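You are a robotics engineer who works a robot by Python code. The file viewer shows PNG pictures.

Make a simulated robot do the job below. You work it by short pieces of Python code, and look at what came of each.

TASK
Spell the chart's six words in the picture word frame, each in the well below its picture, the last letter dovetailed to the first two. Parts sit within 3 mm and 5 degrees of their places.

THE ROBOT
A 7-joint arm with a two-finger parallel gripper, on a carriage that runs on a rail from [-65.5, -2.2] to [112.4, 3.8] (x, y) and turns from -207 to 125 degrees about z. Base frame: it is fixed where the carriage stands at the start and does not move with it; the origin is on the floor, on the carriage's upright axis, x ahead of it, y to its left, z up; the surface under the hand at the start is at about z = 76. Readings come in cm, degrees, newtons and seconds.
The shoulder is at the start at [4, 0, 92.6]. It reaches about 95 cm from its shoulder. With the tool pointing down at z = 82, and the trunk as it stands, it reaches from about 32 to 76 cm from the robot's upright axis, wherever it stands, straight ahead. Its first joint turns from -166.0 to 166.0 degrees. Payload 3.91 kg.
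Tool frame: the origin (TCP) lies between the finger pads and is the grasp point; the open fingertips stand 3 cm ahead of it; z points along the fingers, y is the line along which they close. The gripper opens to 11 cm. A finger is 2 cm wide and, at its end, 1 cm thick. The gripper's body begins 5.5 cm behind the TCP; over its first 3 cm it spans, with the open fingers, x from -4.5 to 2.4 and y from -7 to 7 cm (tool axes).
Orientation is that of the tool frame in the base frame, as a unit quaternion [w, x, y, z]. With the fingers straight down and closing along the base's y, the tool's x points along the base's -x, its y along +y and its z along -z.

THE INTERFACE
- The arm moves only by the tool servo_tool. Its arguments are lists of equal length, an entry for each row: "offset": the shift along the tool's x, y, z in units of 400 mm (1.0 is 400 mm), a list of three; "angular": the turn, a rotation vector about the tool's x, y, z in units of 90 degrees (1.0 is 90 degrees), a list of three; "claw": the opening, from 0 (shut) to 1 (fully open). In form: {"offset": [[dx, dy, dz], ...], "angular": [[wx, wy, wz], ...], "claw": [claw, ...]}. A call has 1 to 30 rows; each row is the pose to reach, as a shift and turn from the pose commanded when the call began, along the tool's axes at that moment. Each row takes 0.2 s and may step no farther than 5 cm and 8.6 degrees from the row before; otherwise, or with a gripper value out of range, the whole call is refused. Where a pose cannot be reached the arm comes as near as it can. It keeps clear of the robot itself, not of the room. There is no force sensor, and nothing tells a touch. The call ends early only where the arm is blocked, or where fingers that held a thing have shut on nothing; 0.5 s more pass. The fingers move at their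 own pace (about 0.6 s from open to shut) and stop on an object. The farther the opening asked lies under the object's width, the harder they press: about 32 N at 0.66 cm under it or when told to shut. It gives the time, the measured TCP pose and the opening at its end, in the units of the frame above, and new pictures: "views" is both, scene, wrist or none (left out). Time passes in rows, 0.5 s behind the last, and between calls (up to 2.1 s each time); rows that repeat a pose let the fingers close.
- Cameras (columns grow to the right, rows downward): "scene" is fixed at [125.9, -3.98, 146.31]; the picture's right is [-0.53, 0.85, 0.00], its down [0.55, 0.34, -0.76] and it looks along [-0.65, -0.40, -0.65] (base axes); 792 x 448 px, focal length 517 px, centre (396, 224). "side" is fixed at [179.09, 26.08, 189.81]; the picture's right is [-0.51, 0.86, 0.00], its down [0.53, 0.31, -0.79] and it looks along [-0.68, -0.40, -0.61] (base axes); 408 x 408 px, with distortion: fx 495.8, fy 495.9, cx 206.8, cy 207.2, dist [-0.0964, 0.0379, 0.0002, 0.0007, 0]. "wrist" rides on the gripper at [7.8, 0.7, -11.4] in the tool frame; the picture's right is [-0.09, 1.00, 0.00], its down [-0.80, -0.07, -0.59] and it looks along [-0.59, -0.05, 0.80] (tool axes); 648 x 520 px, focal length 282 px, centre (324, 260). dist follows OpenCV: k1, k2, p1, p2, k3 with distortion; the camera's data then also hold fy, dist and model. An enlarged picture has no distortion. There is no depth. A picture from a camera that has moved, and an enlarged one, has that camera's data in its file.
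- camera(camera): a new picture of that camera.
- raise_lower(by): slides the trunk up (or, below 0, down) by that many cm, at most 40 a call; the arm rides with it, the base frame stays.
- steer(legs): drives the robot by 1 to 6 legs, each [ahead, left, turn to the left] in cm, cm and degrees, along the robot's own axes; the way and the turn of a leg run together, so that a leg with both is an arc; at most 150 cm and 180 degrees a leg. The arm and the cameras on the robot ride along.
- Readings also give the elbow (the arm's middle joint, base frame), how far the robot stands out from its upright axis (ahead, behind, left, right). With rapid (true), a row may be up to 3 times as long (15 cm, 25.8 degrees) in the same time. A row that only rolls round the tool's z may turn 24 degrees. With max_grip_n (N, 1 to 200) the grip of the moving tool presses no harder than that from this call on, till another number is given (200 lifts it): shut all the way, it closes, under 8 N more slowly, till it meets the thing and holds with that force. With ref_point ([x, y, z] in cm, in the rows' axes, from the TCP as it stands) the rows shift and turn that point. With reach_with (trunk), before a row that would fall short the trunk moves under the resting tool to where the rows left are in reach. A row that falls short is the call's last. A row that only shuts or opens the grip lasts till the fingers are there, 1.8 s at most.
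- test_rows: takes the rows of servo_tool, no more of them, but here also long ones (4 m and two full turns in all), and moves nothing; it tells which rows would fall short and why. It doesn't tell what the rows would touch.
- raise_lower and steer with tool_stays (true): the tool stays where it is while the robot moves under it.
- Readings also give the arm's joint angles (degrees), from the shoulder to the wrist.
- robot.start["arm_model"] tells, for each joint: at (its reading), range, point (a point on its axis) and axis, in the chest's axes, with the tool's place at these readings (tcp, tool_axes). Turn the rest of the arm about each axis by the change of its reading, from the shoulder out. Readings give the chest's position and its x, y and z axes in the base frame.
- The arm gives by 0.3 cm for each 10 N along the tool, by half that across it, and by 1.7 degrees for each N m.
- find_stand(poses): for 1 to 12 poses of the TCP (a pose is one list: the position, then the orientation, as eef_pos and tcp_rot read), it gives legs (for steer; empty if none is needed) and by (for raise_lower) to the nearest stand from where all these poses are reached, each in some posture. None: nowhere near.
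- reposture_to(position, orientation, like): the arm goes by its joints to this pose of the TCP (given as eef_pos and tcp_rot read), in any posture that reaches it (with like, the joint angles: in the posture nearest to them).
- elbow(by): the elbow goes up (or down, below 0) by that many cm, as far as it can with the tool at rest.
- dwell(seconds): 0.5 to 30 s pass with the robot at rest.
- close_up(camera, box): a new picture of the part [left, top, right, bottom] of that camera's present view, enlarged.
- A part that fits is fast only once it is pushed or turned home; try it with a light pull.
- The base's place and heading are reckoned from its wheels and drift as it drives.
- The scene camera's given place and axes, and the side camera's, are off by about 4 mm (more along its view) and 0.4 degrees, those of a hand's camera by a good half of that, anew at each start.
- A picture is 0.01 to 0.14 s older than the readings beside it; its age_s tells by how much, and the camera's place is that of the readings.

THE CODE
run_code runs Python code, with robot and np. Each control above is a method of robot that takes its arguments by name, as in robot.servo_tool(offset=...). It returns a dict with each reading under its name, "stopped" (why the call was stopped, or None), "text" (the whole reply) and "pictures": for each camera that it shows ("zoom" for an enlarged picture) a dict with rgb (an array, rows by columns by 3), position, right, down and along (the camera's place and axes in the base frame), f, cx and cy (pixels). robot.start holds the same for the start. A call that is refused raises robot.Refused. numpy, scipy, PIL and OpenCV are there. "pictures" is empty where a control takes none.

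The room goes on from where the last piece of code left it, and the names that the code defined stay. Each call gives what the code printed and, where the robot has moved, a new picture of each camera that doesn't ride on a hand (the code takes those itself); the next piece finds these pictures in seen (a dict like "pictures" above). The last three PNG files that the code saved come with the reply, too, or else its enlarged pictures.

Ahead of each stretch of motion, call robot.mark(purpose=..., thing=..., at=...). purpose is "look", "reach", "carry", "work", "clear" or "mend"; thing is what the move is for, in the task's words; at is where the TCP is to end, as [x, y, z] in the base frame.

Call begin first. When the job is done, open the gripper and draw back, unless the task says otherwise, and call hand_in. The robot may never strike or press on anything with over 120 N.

Request:
begin()

```text
The code runs in /workdir/runs/start0.
t: 0.0
eef_pos: [36.13, -33.37, 103.98]
tcp_rot: [0.001, -0.001, 1.0, 0.0]
finger_gap: 10.99
joint angles: [61.1, 10.6, 17.3, 93.4, -3.2, 76.5, -43.3]
elbow: [10.3, -8.7, 129.42]
trunk travel left (down, up): [-37.1, 21.9]
robot x, y, heading: [0.08, 0.0, -0.2]
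stands out: [133.7, 86.9, 22.2, 40.4]
chest position: [-0.1, 0.11, 92.54]
chest axes: [[1.0, 0.0, 0.0], [0.0, 1.0, 0.0], [0.0, 0.0, 1.0]]
at 0 s; pictures: scene, side
```

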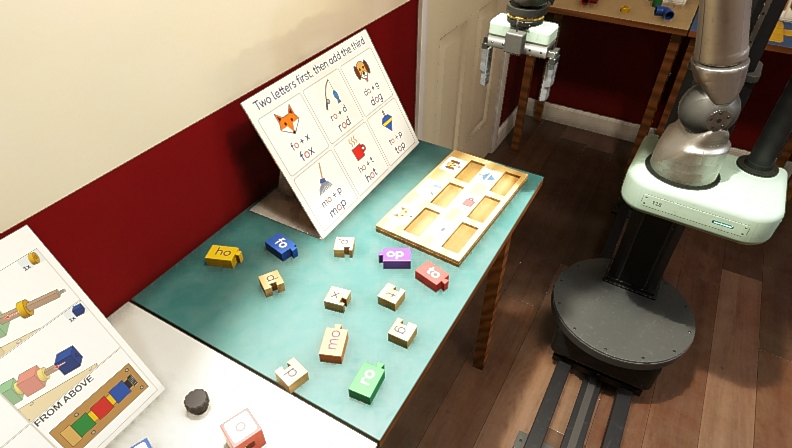

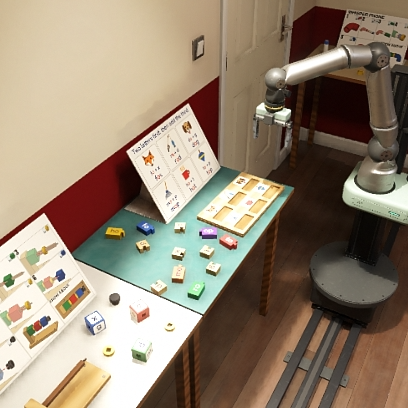

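```python
from PIL import Image
import json
print({k:v for k,v in robot.start.items() if k not in ('pictures',)})
def save(p,n): Image.fromarray(p['rgb']).save(n)
z1=robot.close_up(camera='scene',box=[230,20,430,240])['pictures']['zoom']; save(z1,'z1.png')
z2=robot.close_up(camera='scene',box=[370,140,540,270])['pictures']['zoom']; save(z2,'z2.png')
z3=robot.close_up(camera='scene',box=[190,220,460,410])['pictures']['zoom']; save(z3,'z3.png')
print({k:v for k,v in z3.items() if k!='rgb'}, z3['rgb'].shape)
```

```text
{'stopped': None, 'text': 't: 0.0\neef_pos: [36.13, -33.37, 103.98]\ntcp_rot: [0.001, -0.001, 1.0, 0.0]\nfinger_gap: 10.99\njoint angles: [61.1, 10.6, 17.3, 93.4, -3.2, 76.5, -43.3]\nelbow: [10.3, -8.7, 129.42]\ntrunk travel left (down, up): [-37.1, 21.9]\nrobot x, y, heading: [0.08, 0.0, -0.2]\nstands out: [133.7, 86.9, 22.2, 40.4]\nchest position: [-0.1, 0.11, 92.54]\nchest axes: [[1.0, 0.0, 0.0], [0.0, 1.0, 0.0], [0.0, 0.0, 1.0]]', 't': 0.0, 'eef_pos': [36.13, -33.37, 103.98], 'tcp_rot': [0.001, -0.001, 1.0, 0.0], 'finger_gap': 10.99, 'joint angles': [61.1, 10.6, 17.3, 93.4, -3.2, 76.5, -43.3], 'elbow': [10.3, -8.7, 129.42], 'trunk travel left (down, up)': [-37.1, 21.9], 'robot x, y, heading': [0.08, 0.0, -0.2], 'stands out': [133.7, 86.9, 22.2, 40.4], 'chest position': [-0.1, 0.11, 92.54], 'chest axes': [[1.0, 0.0, 0.0], [0.0, 1.0, 0.0], [0.0, 0.0, 1.0]], 'arm_model': {'at': [61.11, 10.59, 17.35, 93.36, -3.24, 76.54, -43.28], 'range': [[-164.0, 164.0], [-84.0, 118.0], [-147.0, 147.0], [2.0, 147.0], [-164.0, 164.0], [-115.0, 115.0], [-172.0, 172.0]], 'point': [[4.0, 0.0, -16.0], [4.0, 0.0, 0.0], [5.01, -1.83, 11.21], [10.07, -8.68, 36.69], [18.72, -17.11, 37.68], [36.05, -33.44, 31.98], [36.05, -33.44, 24.98]], 'axis': [[0.0, 0.0, -1.0], [0.8755, 0.4831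, 0.0], [0.0888, -0.1609, 0.983], [0.6941, 0.7178, 0.0548], [0.708, -0.6668, -0.2328], [0.6856, 0.728, -0.0001], [-0.0001, -0.0001, -1.0]], 'slides': [False, False, False, False, False, False, False], 'tcp': [36.05, -33.44, 11.48], 'tool_axes': [[-1.0, 0.0001, 0.0001], [0.0001, 1.0, -0.0001], [-0.0001, -0.0001, -1.0]]}}
{'position': array([125.9 ,  -3.98, 146.31]), 'right': array([-0.5293,  0.8484,  0.    ]), 'down': array([ 0.5497,  0.3429, -0.7617]), 'along': array([-0.6463, -0.4032, -0.6479]), 'f': 1219.2, 'cx': 563.4, 'cy': 9.4, 'age_s': 0.03} (448, 792, 3)
at 0 s; pictures: z1.png, z2.png, z3.png
```

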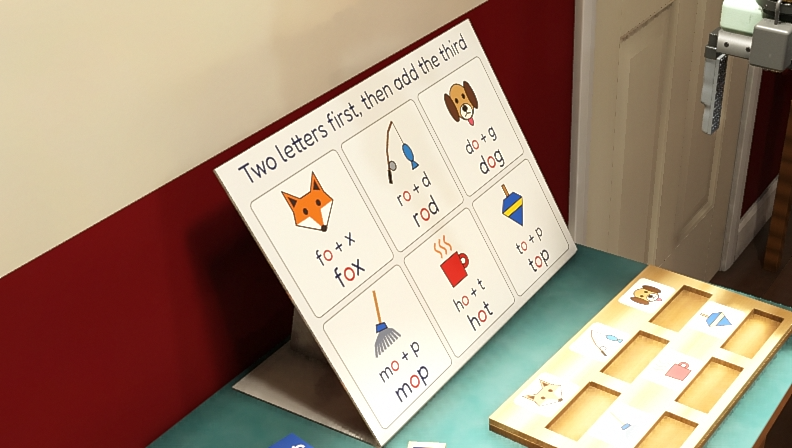

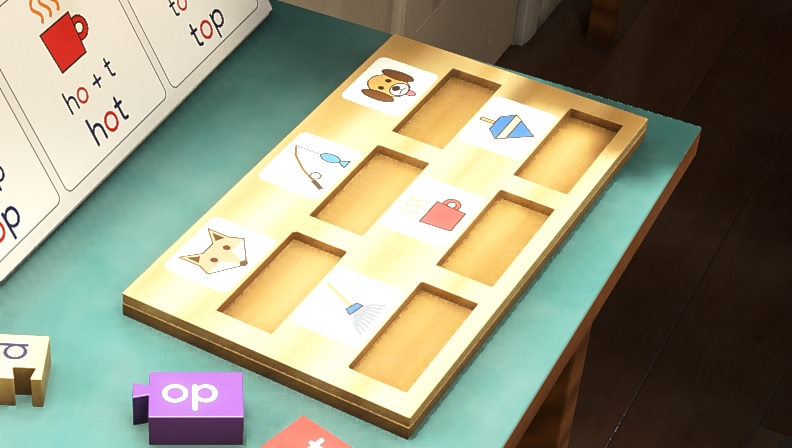

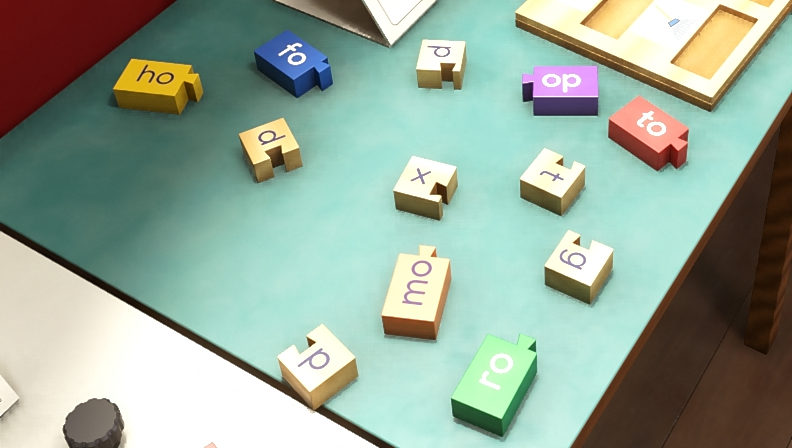

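```python
import cv2
cent={'ho':(222,256),'fo':(281,246),'s1':(344,246),'do':(396,257),'to':(432,275),'s2':(271,283),'x':(337,298),'t':(391,296),'g':(402,331),'mo':(334,343),'s3':(292,375),'ro':(367,382)}
Z={}
tiles=[]
for k,(u,v) in cent.items():
    p=robot.close_up(camera='scene',box=[u-48,v-27,u+48,v+27])['pictures']['zoom']; Z[k]=p
    tiles.append(p['rgb'][:,172:620])
print(p['f'],p['rgb'].shape)
Image.fromarray(np.vstack([np.hstack(tiles[0:3]),np.hstack(tiles[3:6])])).save('a.png')
Image.fromarray(np.vstack([np.hstack(tiles[6:9]),np.hstack(tiles[9:12])])).save('b.png')
w0=robot.camera(camera='wrist')['pictures']['wrist']; save(w0,'w0.png')
print({k:v for k,v in w0.items() if k!='rgb'})
```

```text
4265.8 (448, 792, 3)
{'position': array([ 28.45, -32.61, 115.5 ]), 'right': array([8.800e-02, 9.961e-01, 4.000e-04]), 'down': array([ 0.8019, -0.0711,  0.5931]), 'along': array([ 0.5909, -0.0518, -0.8051]), 'f': 281.9, 'cx': 324.0, 'cy': 260.0, 'age_s': 0.031}
at 0 s; pictures: a.png, b.png, w0.png
```

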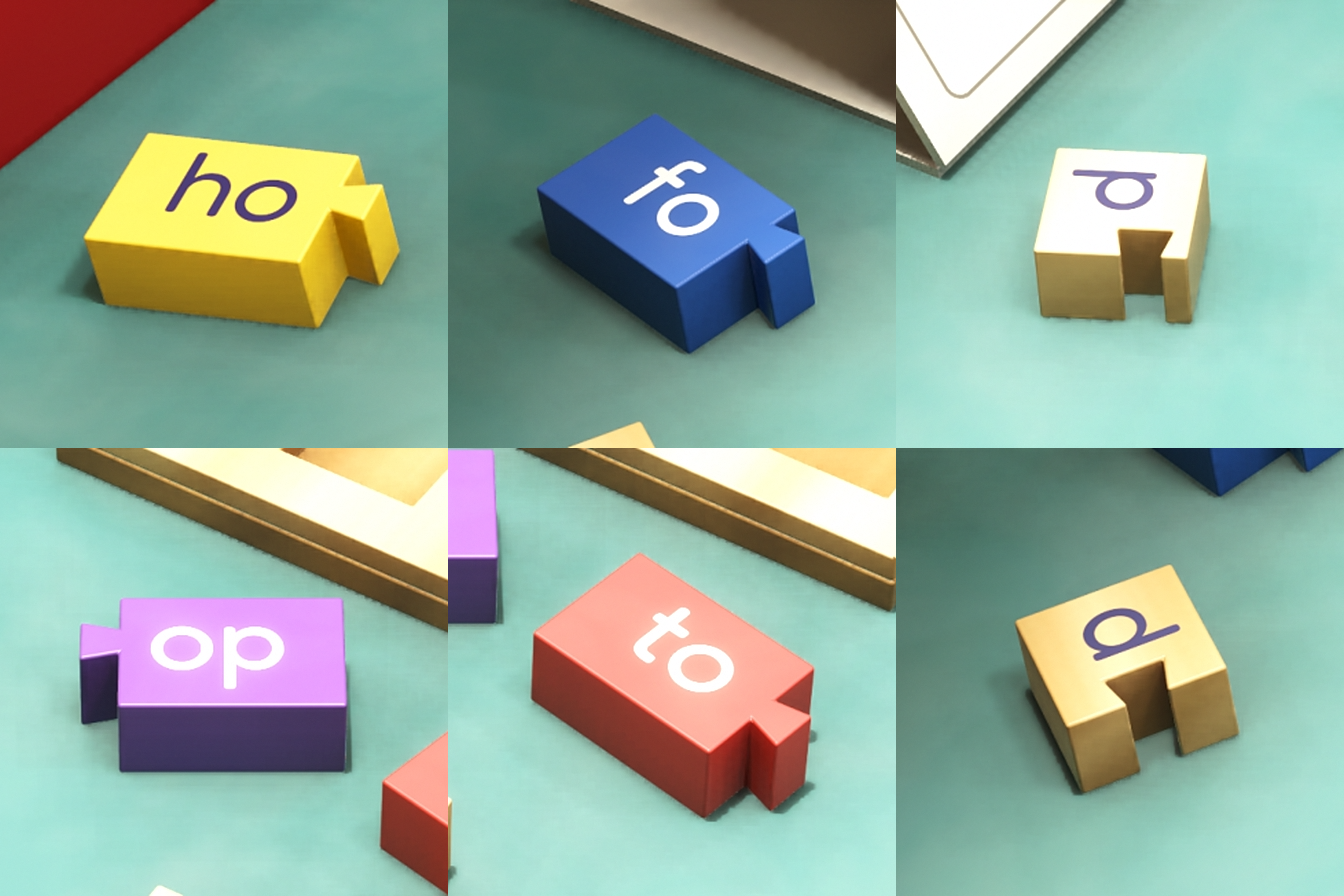

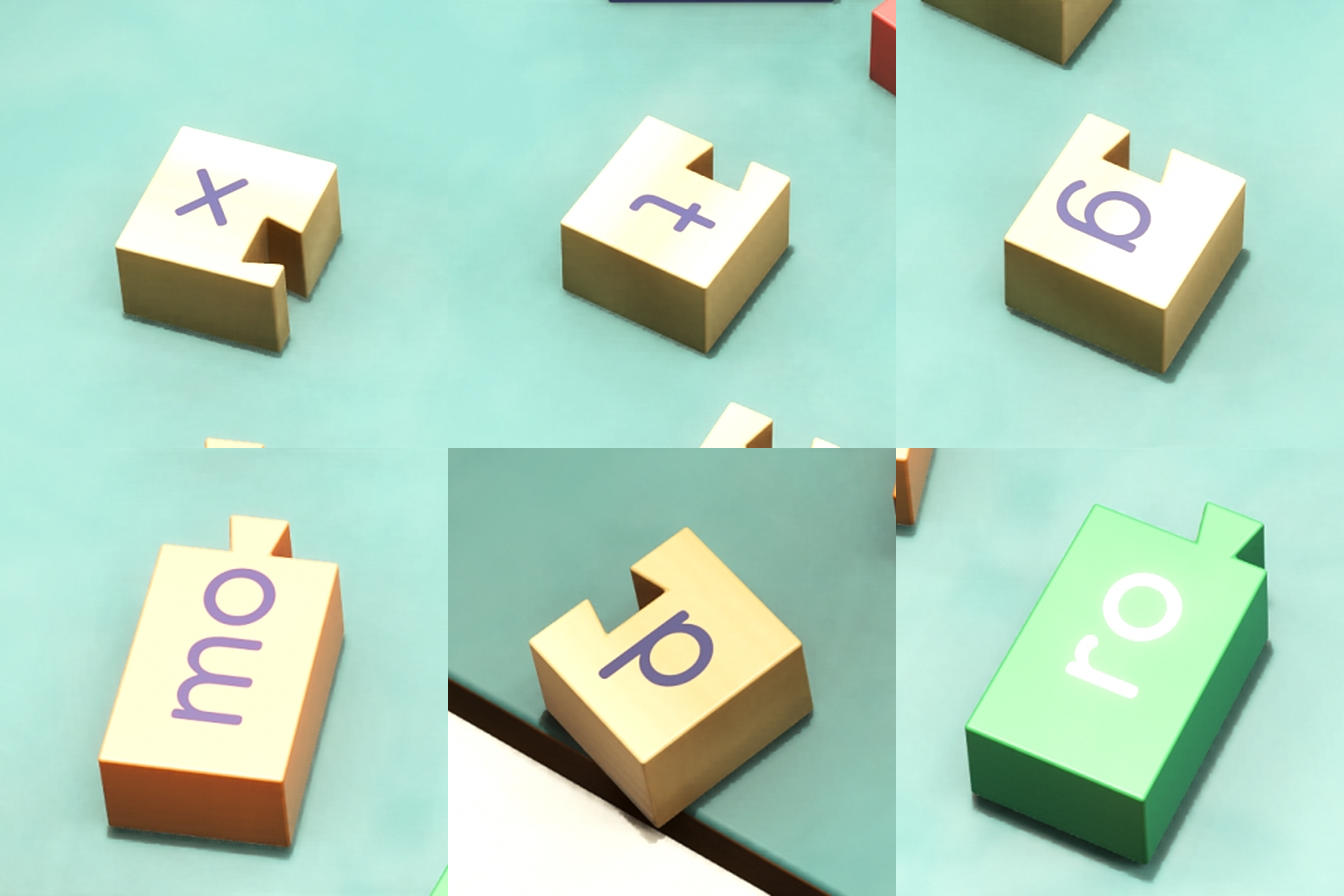

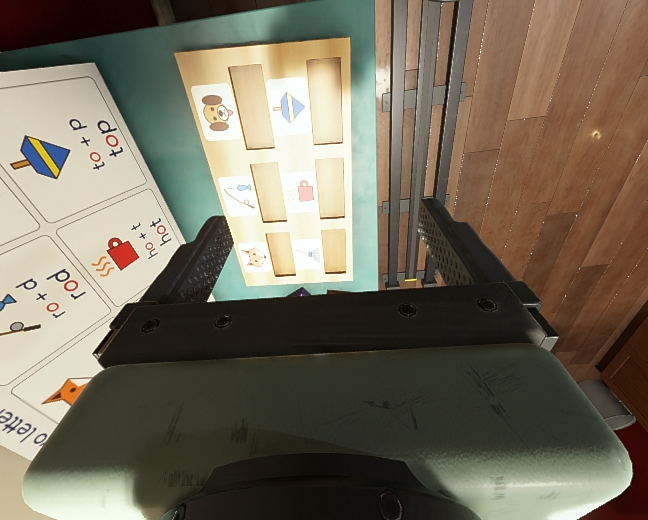

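```python
wz=robot.close_up(camera='wrist',box=[120,25,440,295])['pictures']['zoom']; 
print({k:v for k,v in wz.items() if k!='rgb'}, wz['rgb'].shape)
def sv(p,n,s=2): Image.fromarray(cv2.resize(p['rgb'],None,fx=s,fy=s,interpolation=cv2.INTER_CUBIC)).save(n)
sv(wz,'a.png')
wz2=robot.close_up(camera='wrist',box=[210,30,370,158])['pictures']['zoom']; sv(wz2,'b.png')
sv(z2,'c.png')
```

```text
{'position': array([ 28.45, -32.61, 115.5 ]), 'right': array([8.800e-02, 9.961e-01, 4.000e-04]), 'down': array([ 0.8019, -0.0711,  0.5931]), 'along': array([ 0.5909, -0.0518, -0.8051]), 'f': 542.9, 'cx': 408.7, 'cy': 452.6, 'age_s': 0.031} (520, 648, 3)
at 0 s; pictures: a.png, b.png, c.png
```

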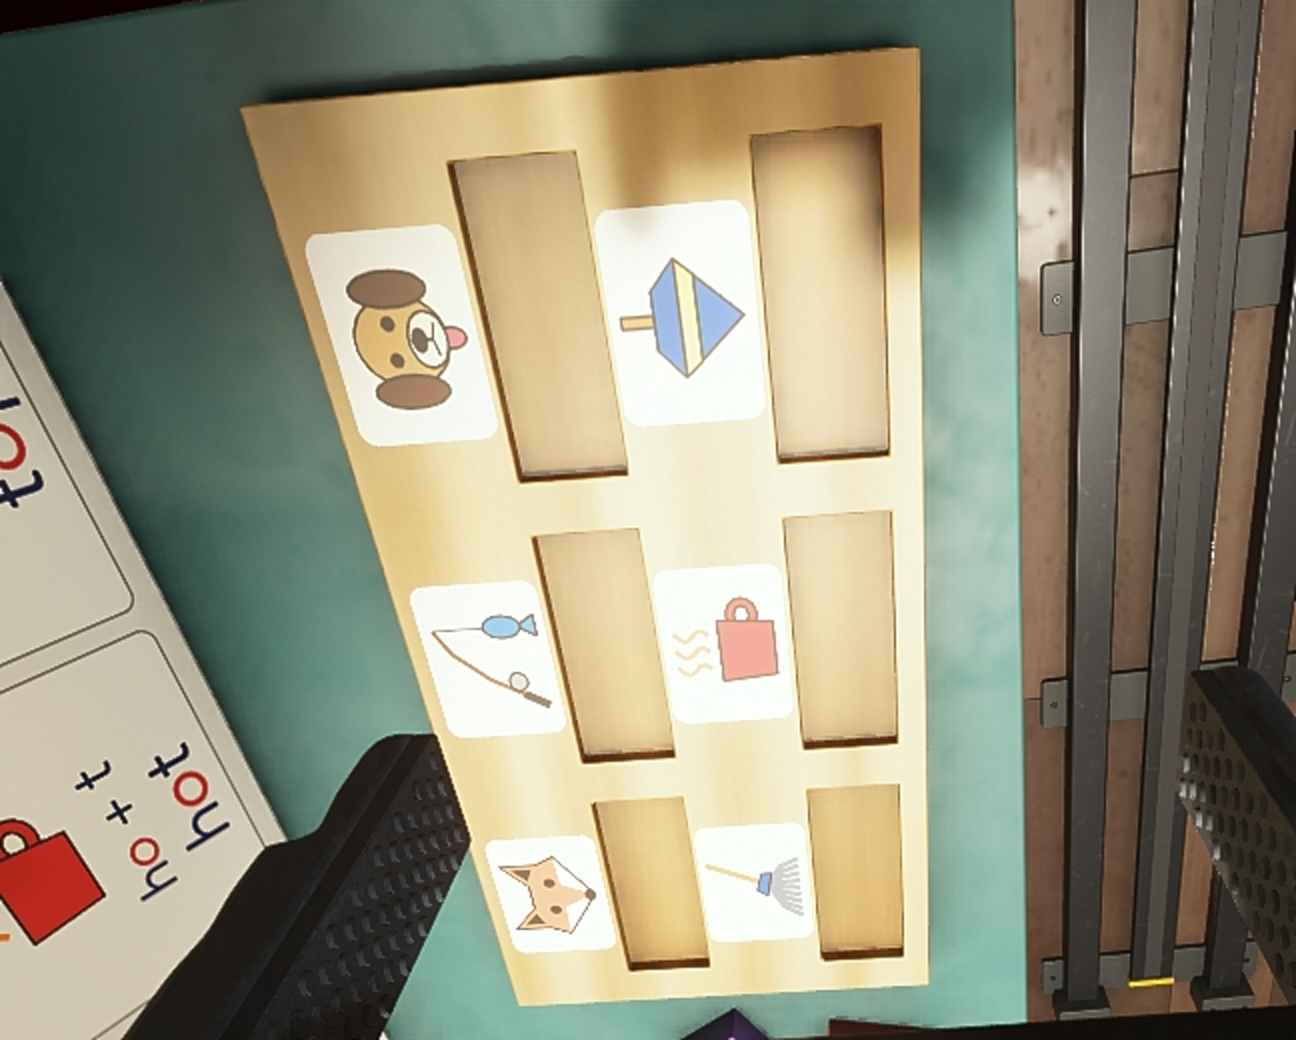

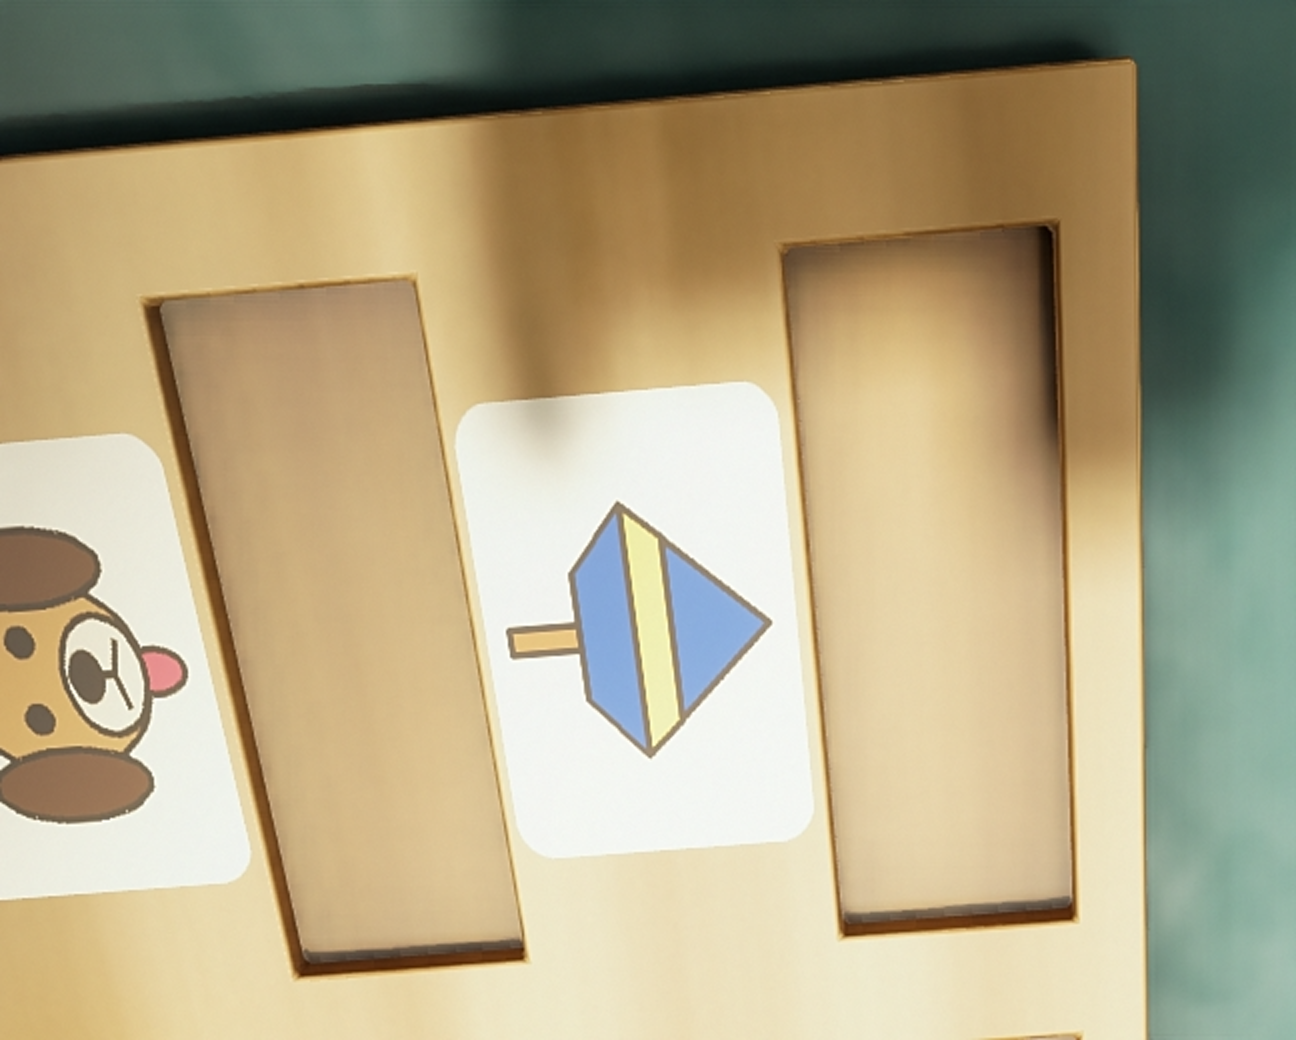

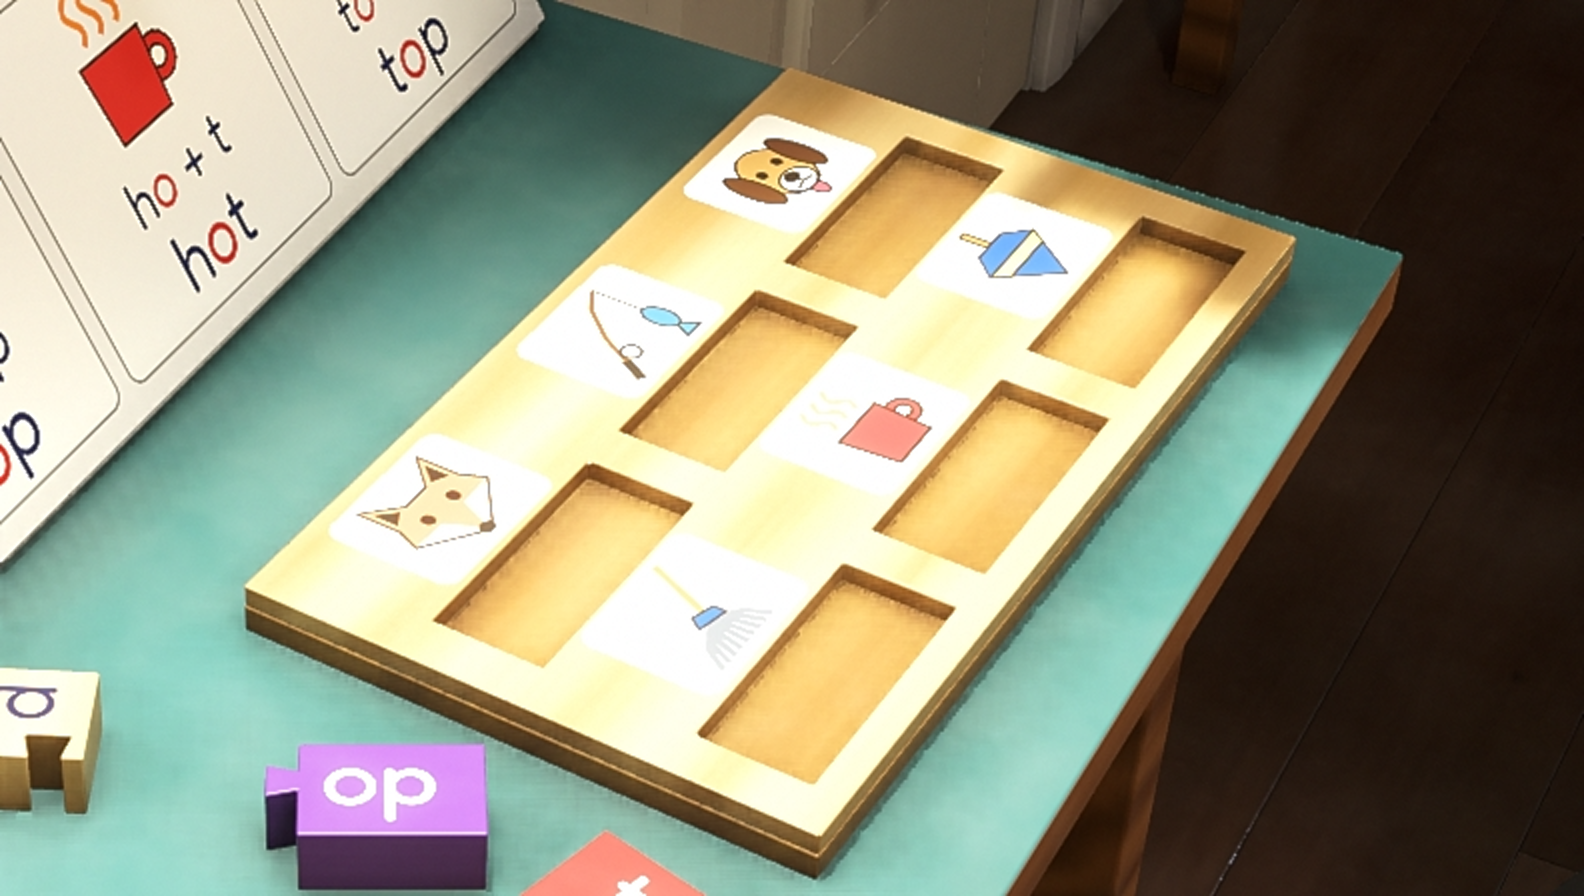

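```python
from scipy.optimize import least_squares
from scipy.spatial.transform import Rotation as Rot
np.set_printoptions(precision=3,suppress=True,linewidth=160)
def camR(p): return np.array([p['right'],p['down'],p['along']],float)
def ray(p,u,v):
    d=camR(p).T@np.array([(u-p['cx'])/p['f'],(v-p['cy'])/p['f'],1.]); return np.array(p['position'],float),d/np.linalg.norm(d)
def onz(p,u,v,z):
    o,d=ray(p,u,v); return o+d*(z-o[2])/d[2]
def proj(p,X):
    c=(np.atleast_2d(X)-p['position'])@camR(p).T
    return np.stack([p['cx']+p['f']*c[:,0]/c[:,2],p['cy']+p['f']*c[:,1]/c[:,2]],1)
def tri(rs):
    A=np.zeros((3,3));b=np.zeros(3)
    for o,d in rs:
        M=np.eye(3)-np.outer(d,d);A+=M;b+=M@o
    X=np.linalg.solve(A,b)
    return X,[np.linalg.norm(np.cross(X-o,d)) for o,d in rs]
W=[(241,107),(919,47),(928,984),(520,1005),(447,161),(576,151),(628,474),(520,483),(751,135),(882,124),(889,455),(778,464),(532,537),(639,528),(675,757),(583,763),(783,518),(892,511),(898,743),(803,749),(593,803),(684,797),(710,966),(629,971),(807,789),(900,784),(903,956),(822,961)]
S=[(789,68),(1295,237),(820,838),(246,589),(908,138),(1003,170),(885,298),(785,262),(1142,216),(1246,251),(1137,388),(1028,349),(755,291),(858,327),(724,472),(621,430),(1001,380),(1109,419),(985,573),(873,529),(587,463),(693,504),(543,667),(434,622),(843,564),(956,608),(814,783),(697,734)]
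for w,s in zip(W,S):
    X,e=tri([ray(wz,w[0]/2,w[1]/2),ray(z2,s[0]/2,s[1]/2)]); print(X,np.round(e[0]*2,2))
```

```text
[ 27.128 -48.597  78.476] 0.43
[ 27.461 -29.831  78.494] 0.12
[ 60.802 -30.529  78.083] 0.22
[ 60.495 -49.38   78.092] 0.5
[ 28.819 -43.229  78.424] 0.25
[ 28.924 -39.584  78.459] 0.33
[ 37.657 -39.792  78.389] 0.29
[ 37.624 -43.418  78.408] 0.34
[ 28.979 -34.58   78.472] 0.18
[ 29.046 -30.91   78.47 ] 0.13
[ 37.789 -31.105  78.382] 0.05
[ 37.756 -34.782  78.413] 0.16
[ 39.447 -43.53   78.286] 0.42
[ 39.458 -39.819  78.314] 0.39
[ 48.266 -40.044  78.243] 0.34
[ 48.194 -43.663  78.296] 0.39
[ 39.544 -34.849  78.286] 0.24
[ 39.626 -31.167  78.313] 0.22
[ 48.391 -31.347  78.253] 0.21
[ 48.327 -35.023  78.266] 0.25
[ 50.085 -43.742  78.198] 0.51
[ 50.113 -40.056  78.216] 0.48
[ 58.867 -40.271  78.166] 0.4
[ 58.852 -43.937  78.154] 0.41
[ 50.169 -35.069  78.178] 0.31
[ 50.239 -31.381  78.213] 0.29
[ 59.019 -31.603  78.156] 0.25
[ 58.997 -35.237  78.168] 0.33
at 0 s; pictures: none, as the robot has not moved
```

```python
keys=list(cent)
def tile2px(k,u,v):
    i=keys.index(k)%6
    return u-448*(i%3)+172, v-448*(i//3)
# long blocks: corners BL,BR,(tail root low, tip low, tip high, root high),TR,TL in letter frame
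TOP={'ho':[(84,238),(302,263),(331,209),(366,218),(384,185),(345,184),(360,156),(148,133)],
'fo':[(537,189),(679,288),(750,243),(768,265),(805,238),(776,225),(796,210),(655,114)],
'do':[(344,599),(121,599),(120,629),(81,624),(81,658),(119,651),(119,705),(347,705)],
'to':[(533,633),(708,753),(751,718),(776,742),(809,716),(777,701),(814,667),(640,553)],
'mo':[(286,782),(339,563),(273,556),(290,520),(231,515),(231,551),(161,545),(99,761)],
'ro':[(1145,800),(1267,570),(1234,557),(1265,524),(1208,501),(1197,543),(1095,504),(965,728)],
# short: BL,BR,TR,TL,(mouth high, deep high, deep low, mouth low)
's1':[(1188,258),(1207,154),(1057,148),(1034,251),(1120,255),(1118,229),(1173,231),(1162,257)],
's2':[(1227,669),(1171,565),(1015,622),(1067,728),(1127,706),(1106,682),(1163,660),(1170,689)],
'x':[(337,163),(183,126),(115,246),(275,286),(285,265),(243,261),(268,217),(302,233)],
't':[(649,115),(561,222),(707,289),(790,177),(751,161),(739,191),(687,168),(714,144)],
'g':[(1090,113),(1004,240),(1166,309),(1246,179),(1172,149),(1162,184),(1103,159),(1130,131)],
's3':[(529,640),(645,765),(802,643),(687,527),(631,567),(665,590),(607,634),(586,599)]}
VERT={'ho':((302,263),(317,328)),'fo':((679,288),(689,353)),'do':((119,705),(120,771)),'to':((708,753),(706,818)),'mo':((286,782),(290,848)),'ro':((1145,800),(1145,864)),'x':((275,286),(280,353)),'t':((707,289),(707,353)),'g':((1166,309),(1164,374))}
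for k,(a,b) in VERT.items():
    B=onz(Z[k],*tile2px(k,*b),76.5)
    o,d=ray(Z[k],*tile2px(k,*a))
    X,e=tri([(o,d),(B,np.array([0,0,1.]))]); print(k,'h',X[2]-76.5)
for k in TOP:
    P=np.array([onz(Z[k],*tile2px(k,*q),78.8)[:2] for q in TOP[k]])
    C=P[[0,1,6,7]] if k[-1]=='o' else P[:4]
    c=C.mean(0); ex=(C[1]-C[0]+C[2]-C[3]); ey=(C[3]-C[0]+C[2]-C[1]); 
    e=ex+np.array([ey[1],-ey[0]]); a=np.arctan2(e[1],e[0])
    Rm=np.array([[np.cos(a),np.sin(a)],[-np.sin(a),np.cos(a)]])
    print(k,c,round(np.degrees(a),1),'L,W',np.linalg.norm(ex)/2,np.linalg.norm(ey)/2); print(((P-c)@Rm.T).T)
```

```text
ho h 2.0515223991655063
fo h 2.0699970220824184
do h 2.1136009107180485
to h 2.063941542032282
mo h 2.1041414291845086
ro h 2.092562118081304
x h 2.1248624097890314
t h 2.037190248902391
g h 2.079314047188234
ho [ 83.093 -69.493] 113.5 L,W 5.1946672280652875 3.5557302291905923
[[-2.588  2.617  2.591  3.494  3.492  2.592  2.578 -2.607]
 [-1.758 -1.797 -0.023 -0.188  0.917  0.817  1.768  1.787]]
fo [ 75.191 -61.953] 81.0 L,W 5.149373657888332 3.508150657947007
[[-2.573  2.574  2.636  3.521  3.467  2.619  2.576 -2.576]
 [-1.764 -1.744  0.304  0.092  1.25   1.1    1.744  1.764]]
do [ 65.974 -41.13 ] -58.0 L,W 5.150216925329862 3.4943774843362463
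[[-2.58   2.583  2.589  3.489  3.461  2.598  2.567 -2.57 ]
 [-1.745 -1.749 -0.74  -0.908  0.219 -0.011  1.745  1.749]]
to [ 66.584 -33.255] 77.6 L,W 5.110539498459361 3.547736349688402
[[-2.561  2.565  2.555  3.399  3.414  2.63   2.546 -2.549]
 [-1.767 -1.781 -0.353 -0.514  0.571  0.427  1.777  1.771]]
mo [ 88.28  -39.121] -155.3 L,W 5.142515119347368 3.5864706588870194
[[-2.58   2.575  2.58   3.498  3.473  2.597  2.568 -2.562]
 [-1.801 -1.786 -0.461 -0.611  0.579  0.387  1.792  1.795]]
ro [ 91.106 -30.804] -171.9 L,W 5.114797847472443 3.5354623382645936
[[-2.548  2.557  2.564  3.44   3.466  2.56   2.558 -2.567]
 [-1.769 -1.766 -1.095 -1.319 -0.138 -0.343  1.757  1.778]]
s1 [ 68.738 -51.428] -151.6 L,W 3.5862156293224707 3.5798817469666395
[[-1.8    1.797  1.789 -1.786 -1.797 -0.925 -0.914 -1.804]
 [-1.792 -1.788  1.791  1.788 -0.213 -0.045 -1.329 -1.189]]
s2 [ 83.443 -56.81 ] -118.9 L,W 3.572226041990035 3.552635073037453
[[-1.799  1.791  1.781 -1.773 -1.786 -0.897 -0.874 -1.761]
 [-1.781 -1.772  1.779  1.774  0.454  0.62  -0.664 -0.513]]
x [ 80.18  -44.466] -75.6 L,W 3.555158001874059 3.5527665871509893
[[-1.766  1.765  1.791 -1.79  -1.774 -0.903 -0.942 -1.785]
 [-1.779 -1.774  1.775  1.778  1.189  1.351  0.072  0.269]]
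t [ 74.716 -36.819] 1.5 L,W 3.5621840910495424 3.5410150019128332
[[-1.79   1.766  1.796 -1.773 -1.749 -0.88  -0.885 -1.771]
 [-1.764 -1.777  1.8    1.741  0.799  1.008 -0.274 -0.129]]
g [ 80.375 -31.081] 4.0 L,W 3.5677386316912014 3.5293616767588833
[[-1.797  1.793  1.775 -1.771 -1.754 -0.88  -0.885 -1.766]
 [-1.757 -1.772  1.776  1.754  0.116  0.337 -0.985 -0.834]]
s3 [ 96.058 -41.228] 76.6 L,W 3.5726191192127077 3.522424304742891
[[-1.803  1.811  1.762 -1.77  -1.783 -0.929 -0.904 -1.795]
 [-1.754 -1.768  1.76   1.762  0.498  0.65  -0.664 -0.502]]
at 0 s; pictures: none, as the robot has not moved
```

```python
h1=robot.close_up(camera='scene',box=[440,0,620,110])['pictures']['zoom']; 
h2=robot.close_up(camera='side',box=[230,55,330,155])['pictures']['zoom']; 
h3=robot.close_up(camera='side',box=[95,95,305,305])['pictures']['zoom']; 
sv(h1,'a.png',1.5); sv(h2,'b.png'); sv(h3,'c.png',3)
def Rtool(yaw):
    a=np.radians(yaw); x=np.array([np.cos(a),np.sin(a),0]); z=np.array([0,0,-1.]); return np.stack([x,np.cross(z,x),z],1)
def quat(R):
    q=Rot.from_matrix(R).as_quat(); return [q[3],q[0],q[1],q[2]]
def q2R(q): return Rot.from_quat([q[1],q[2],q[3],q[0]]).as_matrix()
B0={}
for k in TOP:
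    P=np.array([onz(Z[k],*tile2px(k,*q),78.8)[:2] for q in TOP[k]])
    C=P[[0,1,6,7]] if k[-1]=='o' else P[:4]
    c=C.mean(0); ex=(C[1]-C[0]+C[2]-C[3]); ey=(C[3]-C[0]+C[2]-C[1]); e=ex+np.array([ey[1],-ey[0]])
    B0[k]=np.array([c[0],c[1],np.degrees(np.arctan2(e[1],e[0]))])
for flip in (0,180):
    poses=[[B0[k][0],B0[k][1],z]+quat(Rtool(B0[k][2]+flip)) for k,z in (('ho',81),('ho',88),('to',81),('g',81),('s3',81),('ro',81),('fo',88))]+[[x,y,z]+quat(Rtool(179+flip)) for x,y,z in ((31,-41.5,82),(56,-33.3,82),(56,-33.3,88))]
    poses=[[float(v) for v in p] for p in poses]
    print(robot.find_stand(poses=poses)['text'])
```

```text
legs: [[71.59, 2.45, 0.0], [0.0, 0.0, -30.0]]
by: 10.0
legs: [[71.59, 2.45, 0.0], [0.0, 0.0, -30.0]]
by: 10.0
at 0 s; pictures: scene, side, a.png, b.png, c.png
```

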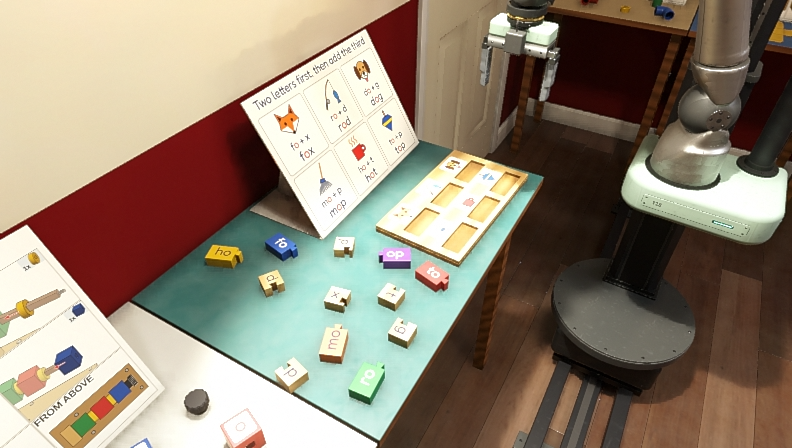

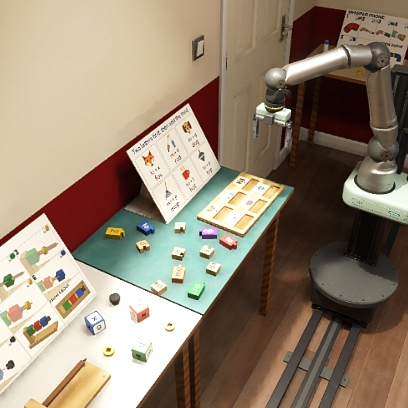

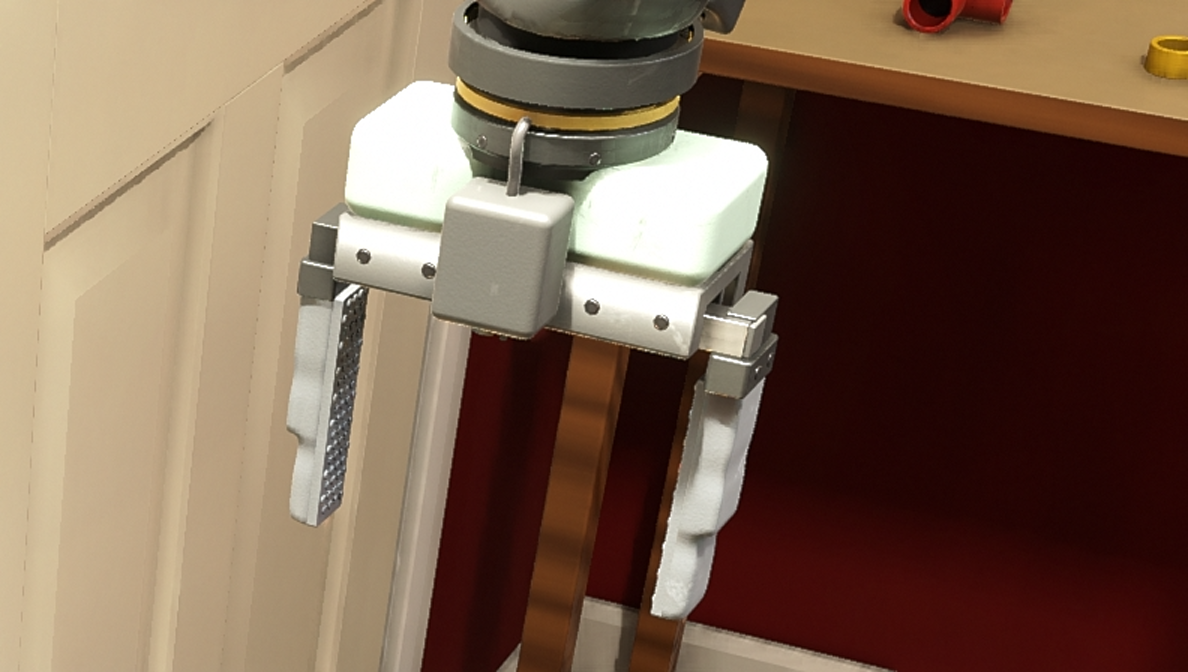

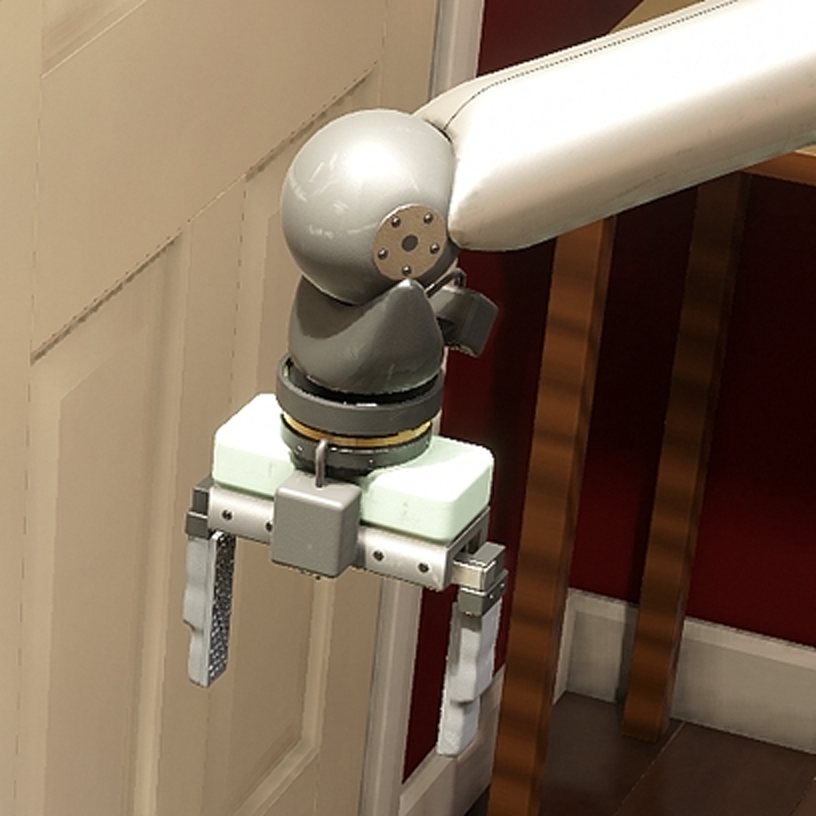

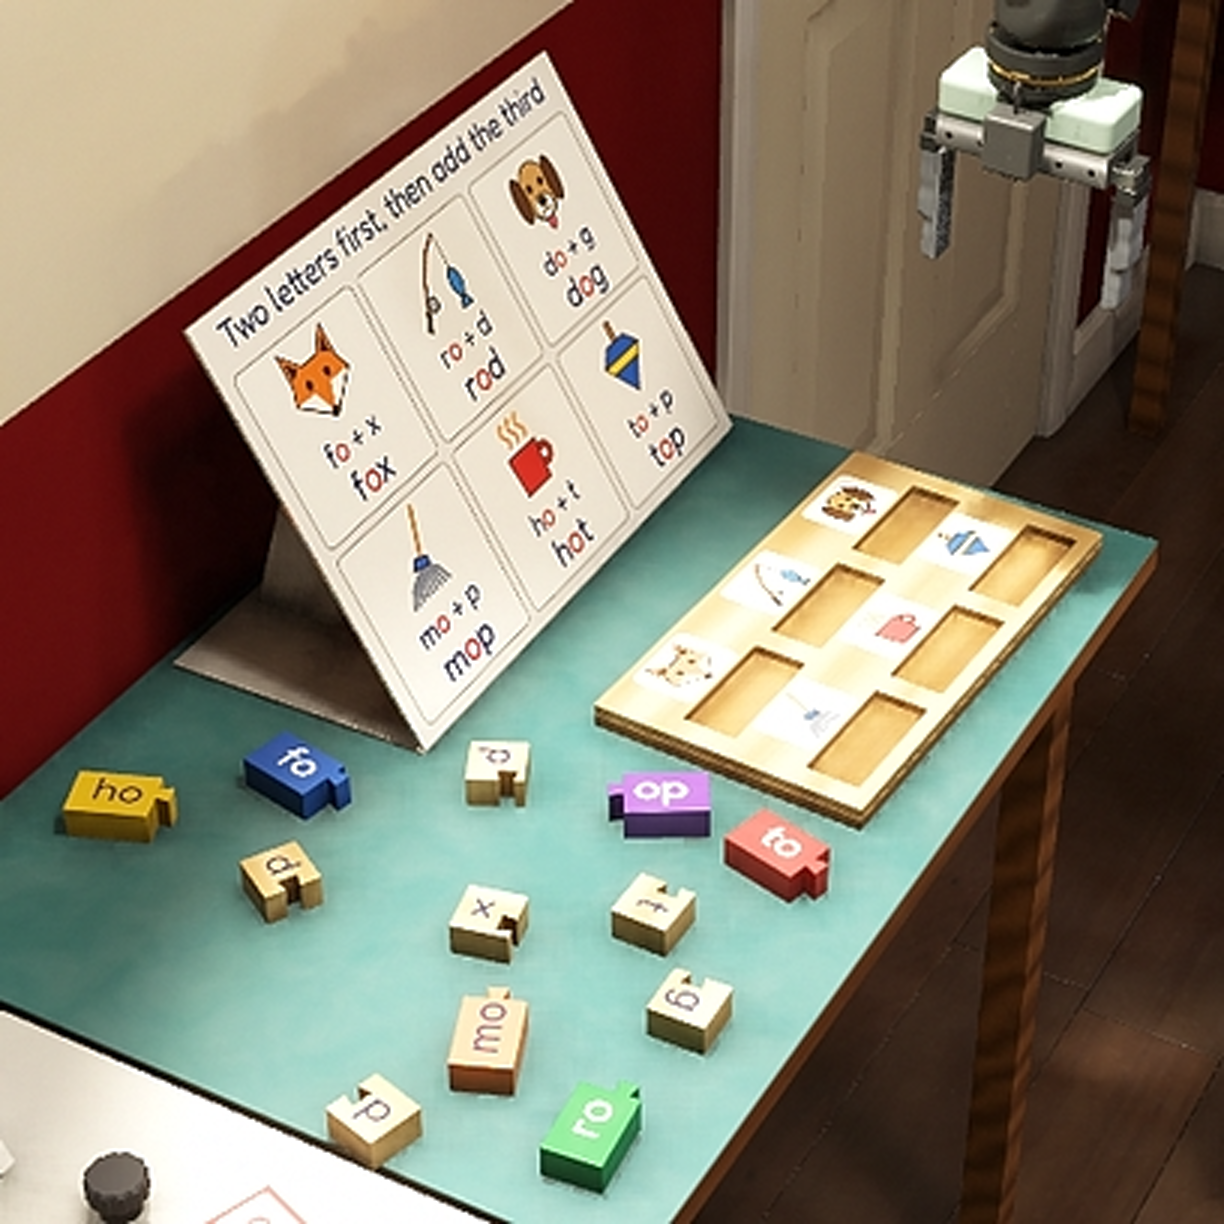

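```python
# chart corners
for nm,a,b in (('TL',(214,169),(183,329)),('TR',(468,19),(545,51)),('BR',(577,248),(733,421)),('BL',(384,444),(425,749))):
    print(nm,tri([ray(z1,*a),ray(h3,b[0]/3,b[1]/3)]), onz(z1,*a,76.7))
print('base back',onz(z1,233,387,76.7))
o,d=ray(z1,214,169); BL=onz(z1,384,444,76.7);BB=onz(z1,233,387,76.7); n=np.cross(BB-BL,[0,0,1]); print('TL',o+d*((BL-o)@n)/(d@n))
sc=seen['scene']
print('table corners',onz(sc,132,300,76.6),onz(sc,378,443,76.6),onz(sc,543,177,76.6))
WELL0={'dog':(33.25,-41.5),'top':(33.4,-32.85),'rod':(43.85,-41.75),'hot':(43.97,-33.1),'fox':(54.5,-42.0),'mop':(54.6,-33.3)}
SW={};WW0={}
for k,c in WELL0.items():
    u,v=proj(sc,[c[0],c[1],78.2])[0]
    SW[k]=robot.close_up(camera='scene',box=[int(u-48),int(v-27),int(u+48),int(v+27)])['pictures']['zoom']
    u,v=proj(w0,[c[0],c[1],78.2])[0]
    WW0[k]=robot.close_up(camera='wrist',box=[int(u-65),int(v-52),int(u+65),int(v+52)])['pictures']['zoom']
sv(SW['mop'],'a.png'); sv(WW0['rod'],'b.png')
AM=robot.start['arm_model']
def fk(q):
    R=np.eye(3);t=np.zeros(3);el=None
    for i in range(7):
        Ri=Rot.from_rotvec(np.array(AM['axis'][i])*np.radians(q[i]-AM['at'][i])).as_matrix(); p=np.array(AM['point'][i])
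        if i==3: el=R@p+t
        t=R@(p-Ri@p)+t; R=R@Ri
    return R@np.array(AM['tcp'])+t, R@np.array(AM['tool_axes']).T, el
def ik(P,Rw,stand,q0):
    Rc=Rot.from_euler('z',stand[3],degrees=True).as_matrix()
    def r(q):
        p,R,_=fk(q); return np.r_[Rc@p+stand[:3]-P, 30*Rot.from_matrix((Rc@R).T@Rw).as_rotvec(),0.003*q[2]]
    s=least_squares(r,q0); return s.x,np.abs(s.fun[:6]).max()
st=np.array([70,2.4,92.54,-50])
for k in B0:
    for z in (81,86):
        if z>81 and k!='ho': continue
        q,e=ik(np.r_[B0[k][:2],z],Rtool(B0[k][2]),st,np.array([40,30,0,90,0,60,0.])); print(k,z,q.round(0),round(e,3))
for k,c in WELL0.items():
    q,e=ik(np.r_[c,82],Rtool(179),st,np.array([40,30,0,90,0,60,-90.])); print(k,q.round(0),round(e,3))
```

```text
TL (array([ 72.896, -67.617, 105.762]), [np.float64(0.10338062782513577), np.float64(0.10338062782516726)]) [  34.615 -113.423   76.7  ]
TR (array([ 34.292, -68.42 , 106.31 ]), [np.float64(0.4270893164221872), np.float64(0.4270893164221733)]) [ -32.522 -116.275   76.7  ]
BR (array([ 46.659, -47.26 ,  91.481]), [np.float64(0.6142685248225489), np.float64(0.6142685248225623)]) [ 25.855 -59.5    76.7  ]
BL (array([ 69.726, -55.257,  78.483]), [np.float64(0.530633036563622), np.float64(0.5306330365636043)]) [ 67.828 -57.271  76.7  ]
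base back [ 69.131 -76.334  76.7  ]
TL [ 68.86  -72.366 102.814]
table corners [ 98.81  -76.084  76.6  ] [ 97.522 -24.632  76.6  ] [ 23.897 -27.252  76.6  ]
ho 81 [ 31.  58.   0.  50.  -0.  71. -15.] 0.0
ho 86 [ 31.  56.   0.  46.  -0.  78. -15.] 0.0
fo 81 [38. 43. -0. 79. -0. 58. 11.] 0.0
do 81 [ 49.  19.  -0. 123.  -0.  38. 139.] 0.0
to 81 [ 50.  10.   0. 137.  -0.  34.   2.] 0.0
mo 81 [ 18.  19.  -0. 122.  -0.  39. -93.] 0.0
ro 81 [  8.  12.  -0. 133.  -0.  35. -67.] 0.0
s1 81 [  44.   30.   -0.  104.   -0.   46. -123.] 0.0
s2 81 [  29.   38.    0.   90.   -0.   53. -140.] 0.0
x 81 [ 30.  22.   0. 117.  -0.  41. 175.] 0.0
t 81 [ 37.  13.  -0. 132.  -0.  35.  92.] 0.0
g 81 [ 26.   8.   0. 140.  -0.  33. 100.] 0.0
s3 81 [ 10.  25.  -0. 112.  -0.  43.  43.] 0.0
dog [  84.   36.    0.   90.   -0.   53. -133.] 0.0
top [  91.   29.   -0.  104.   -0.   48. -140.] 0.0
rod [  75.   28.   -0.  105.   -0.   47. -124.] 0.0
hot [  81.   20.    0.  118.   -0.   42. -130.] 0.0
fox [  64.   22.    0.  115.   -0.   43. -113.] 0.0
mop [  69.   13.    0.  129.   -0.   38. -118.] 0.0
at 0 s; pictures: a.png, b.png
```

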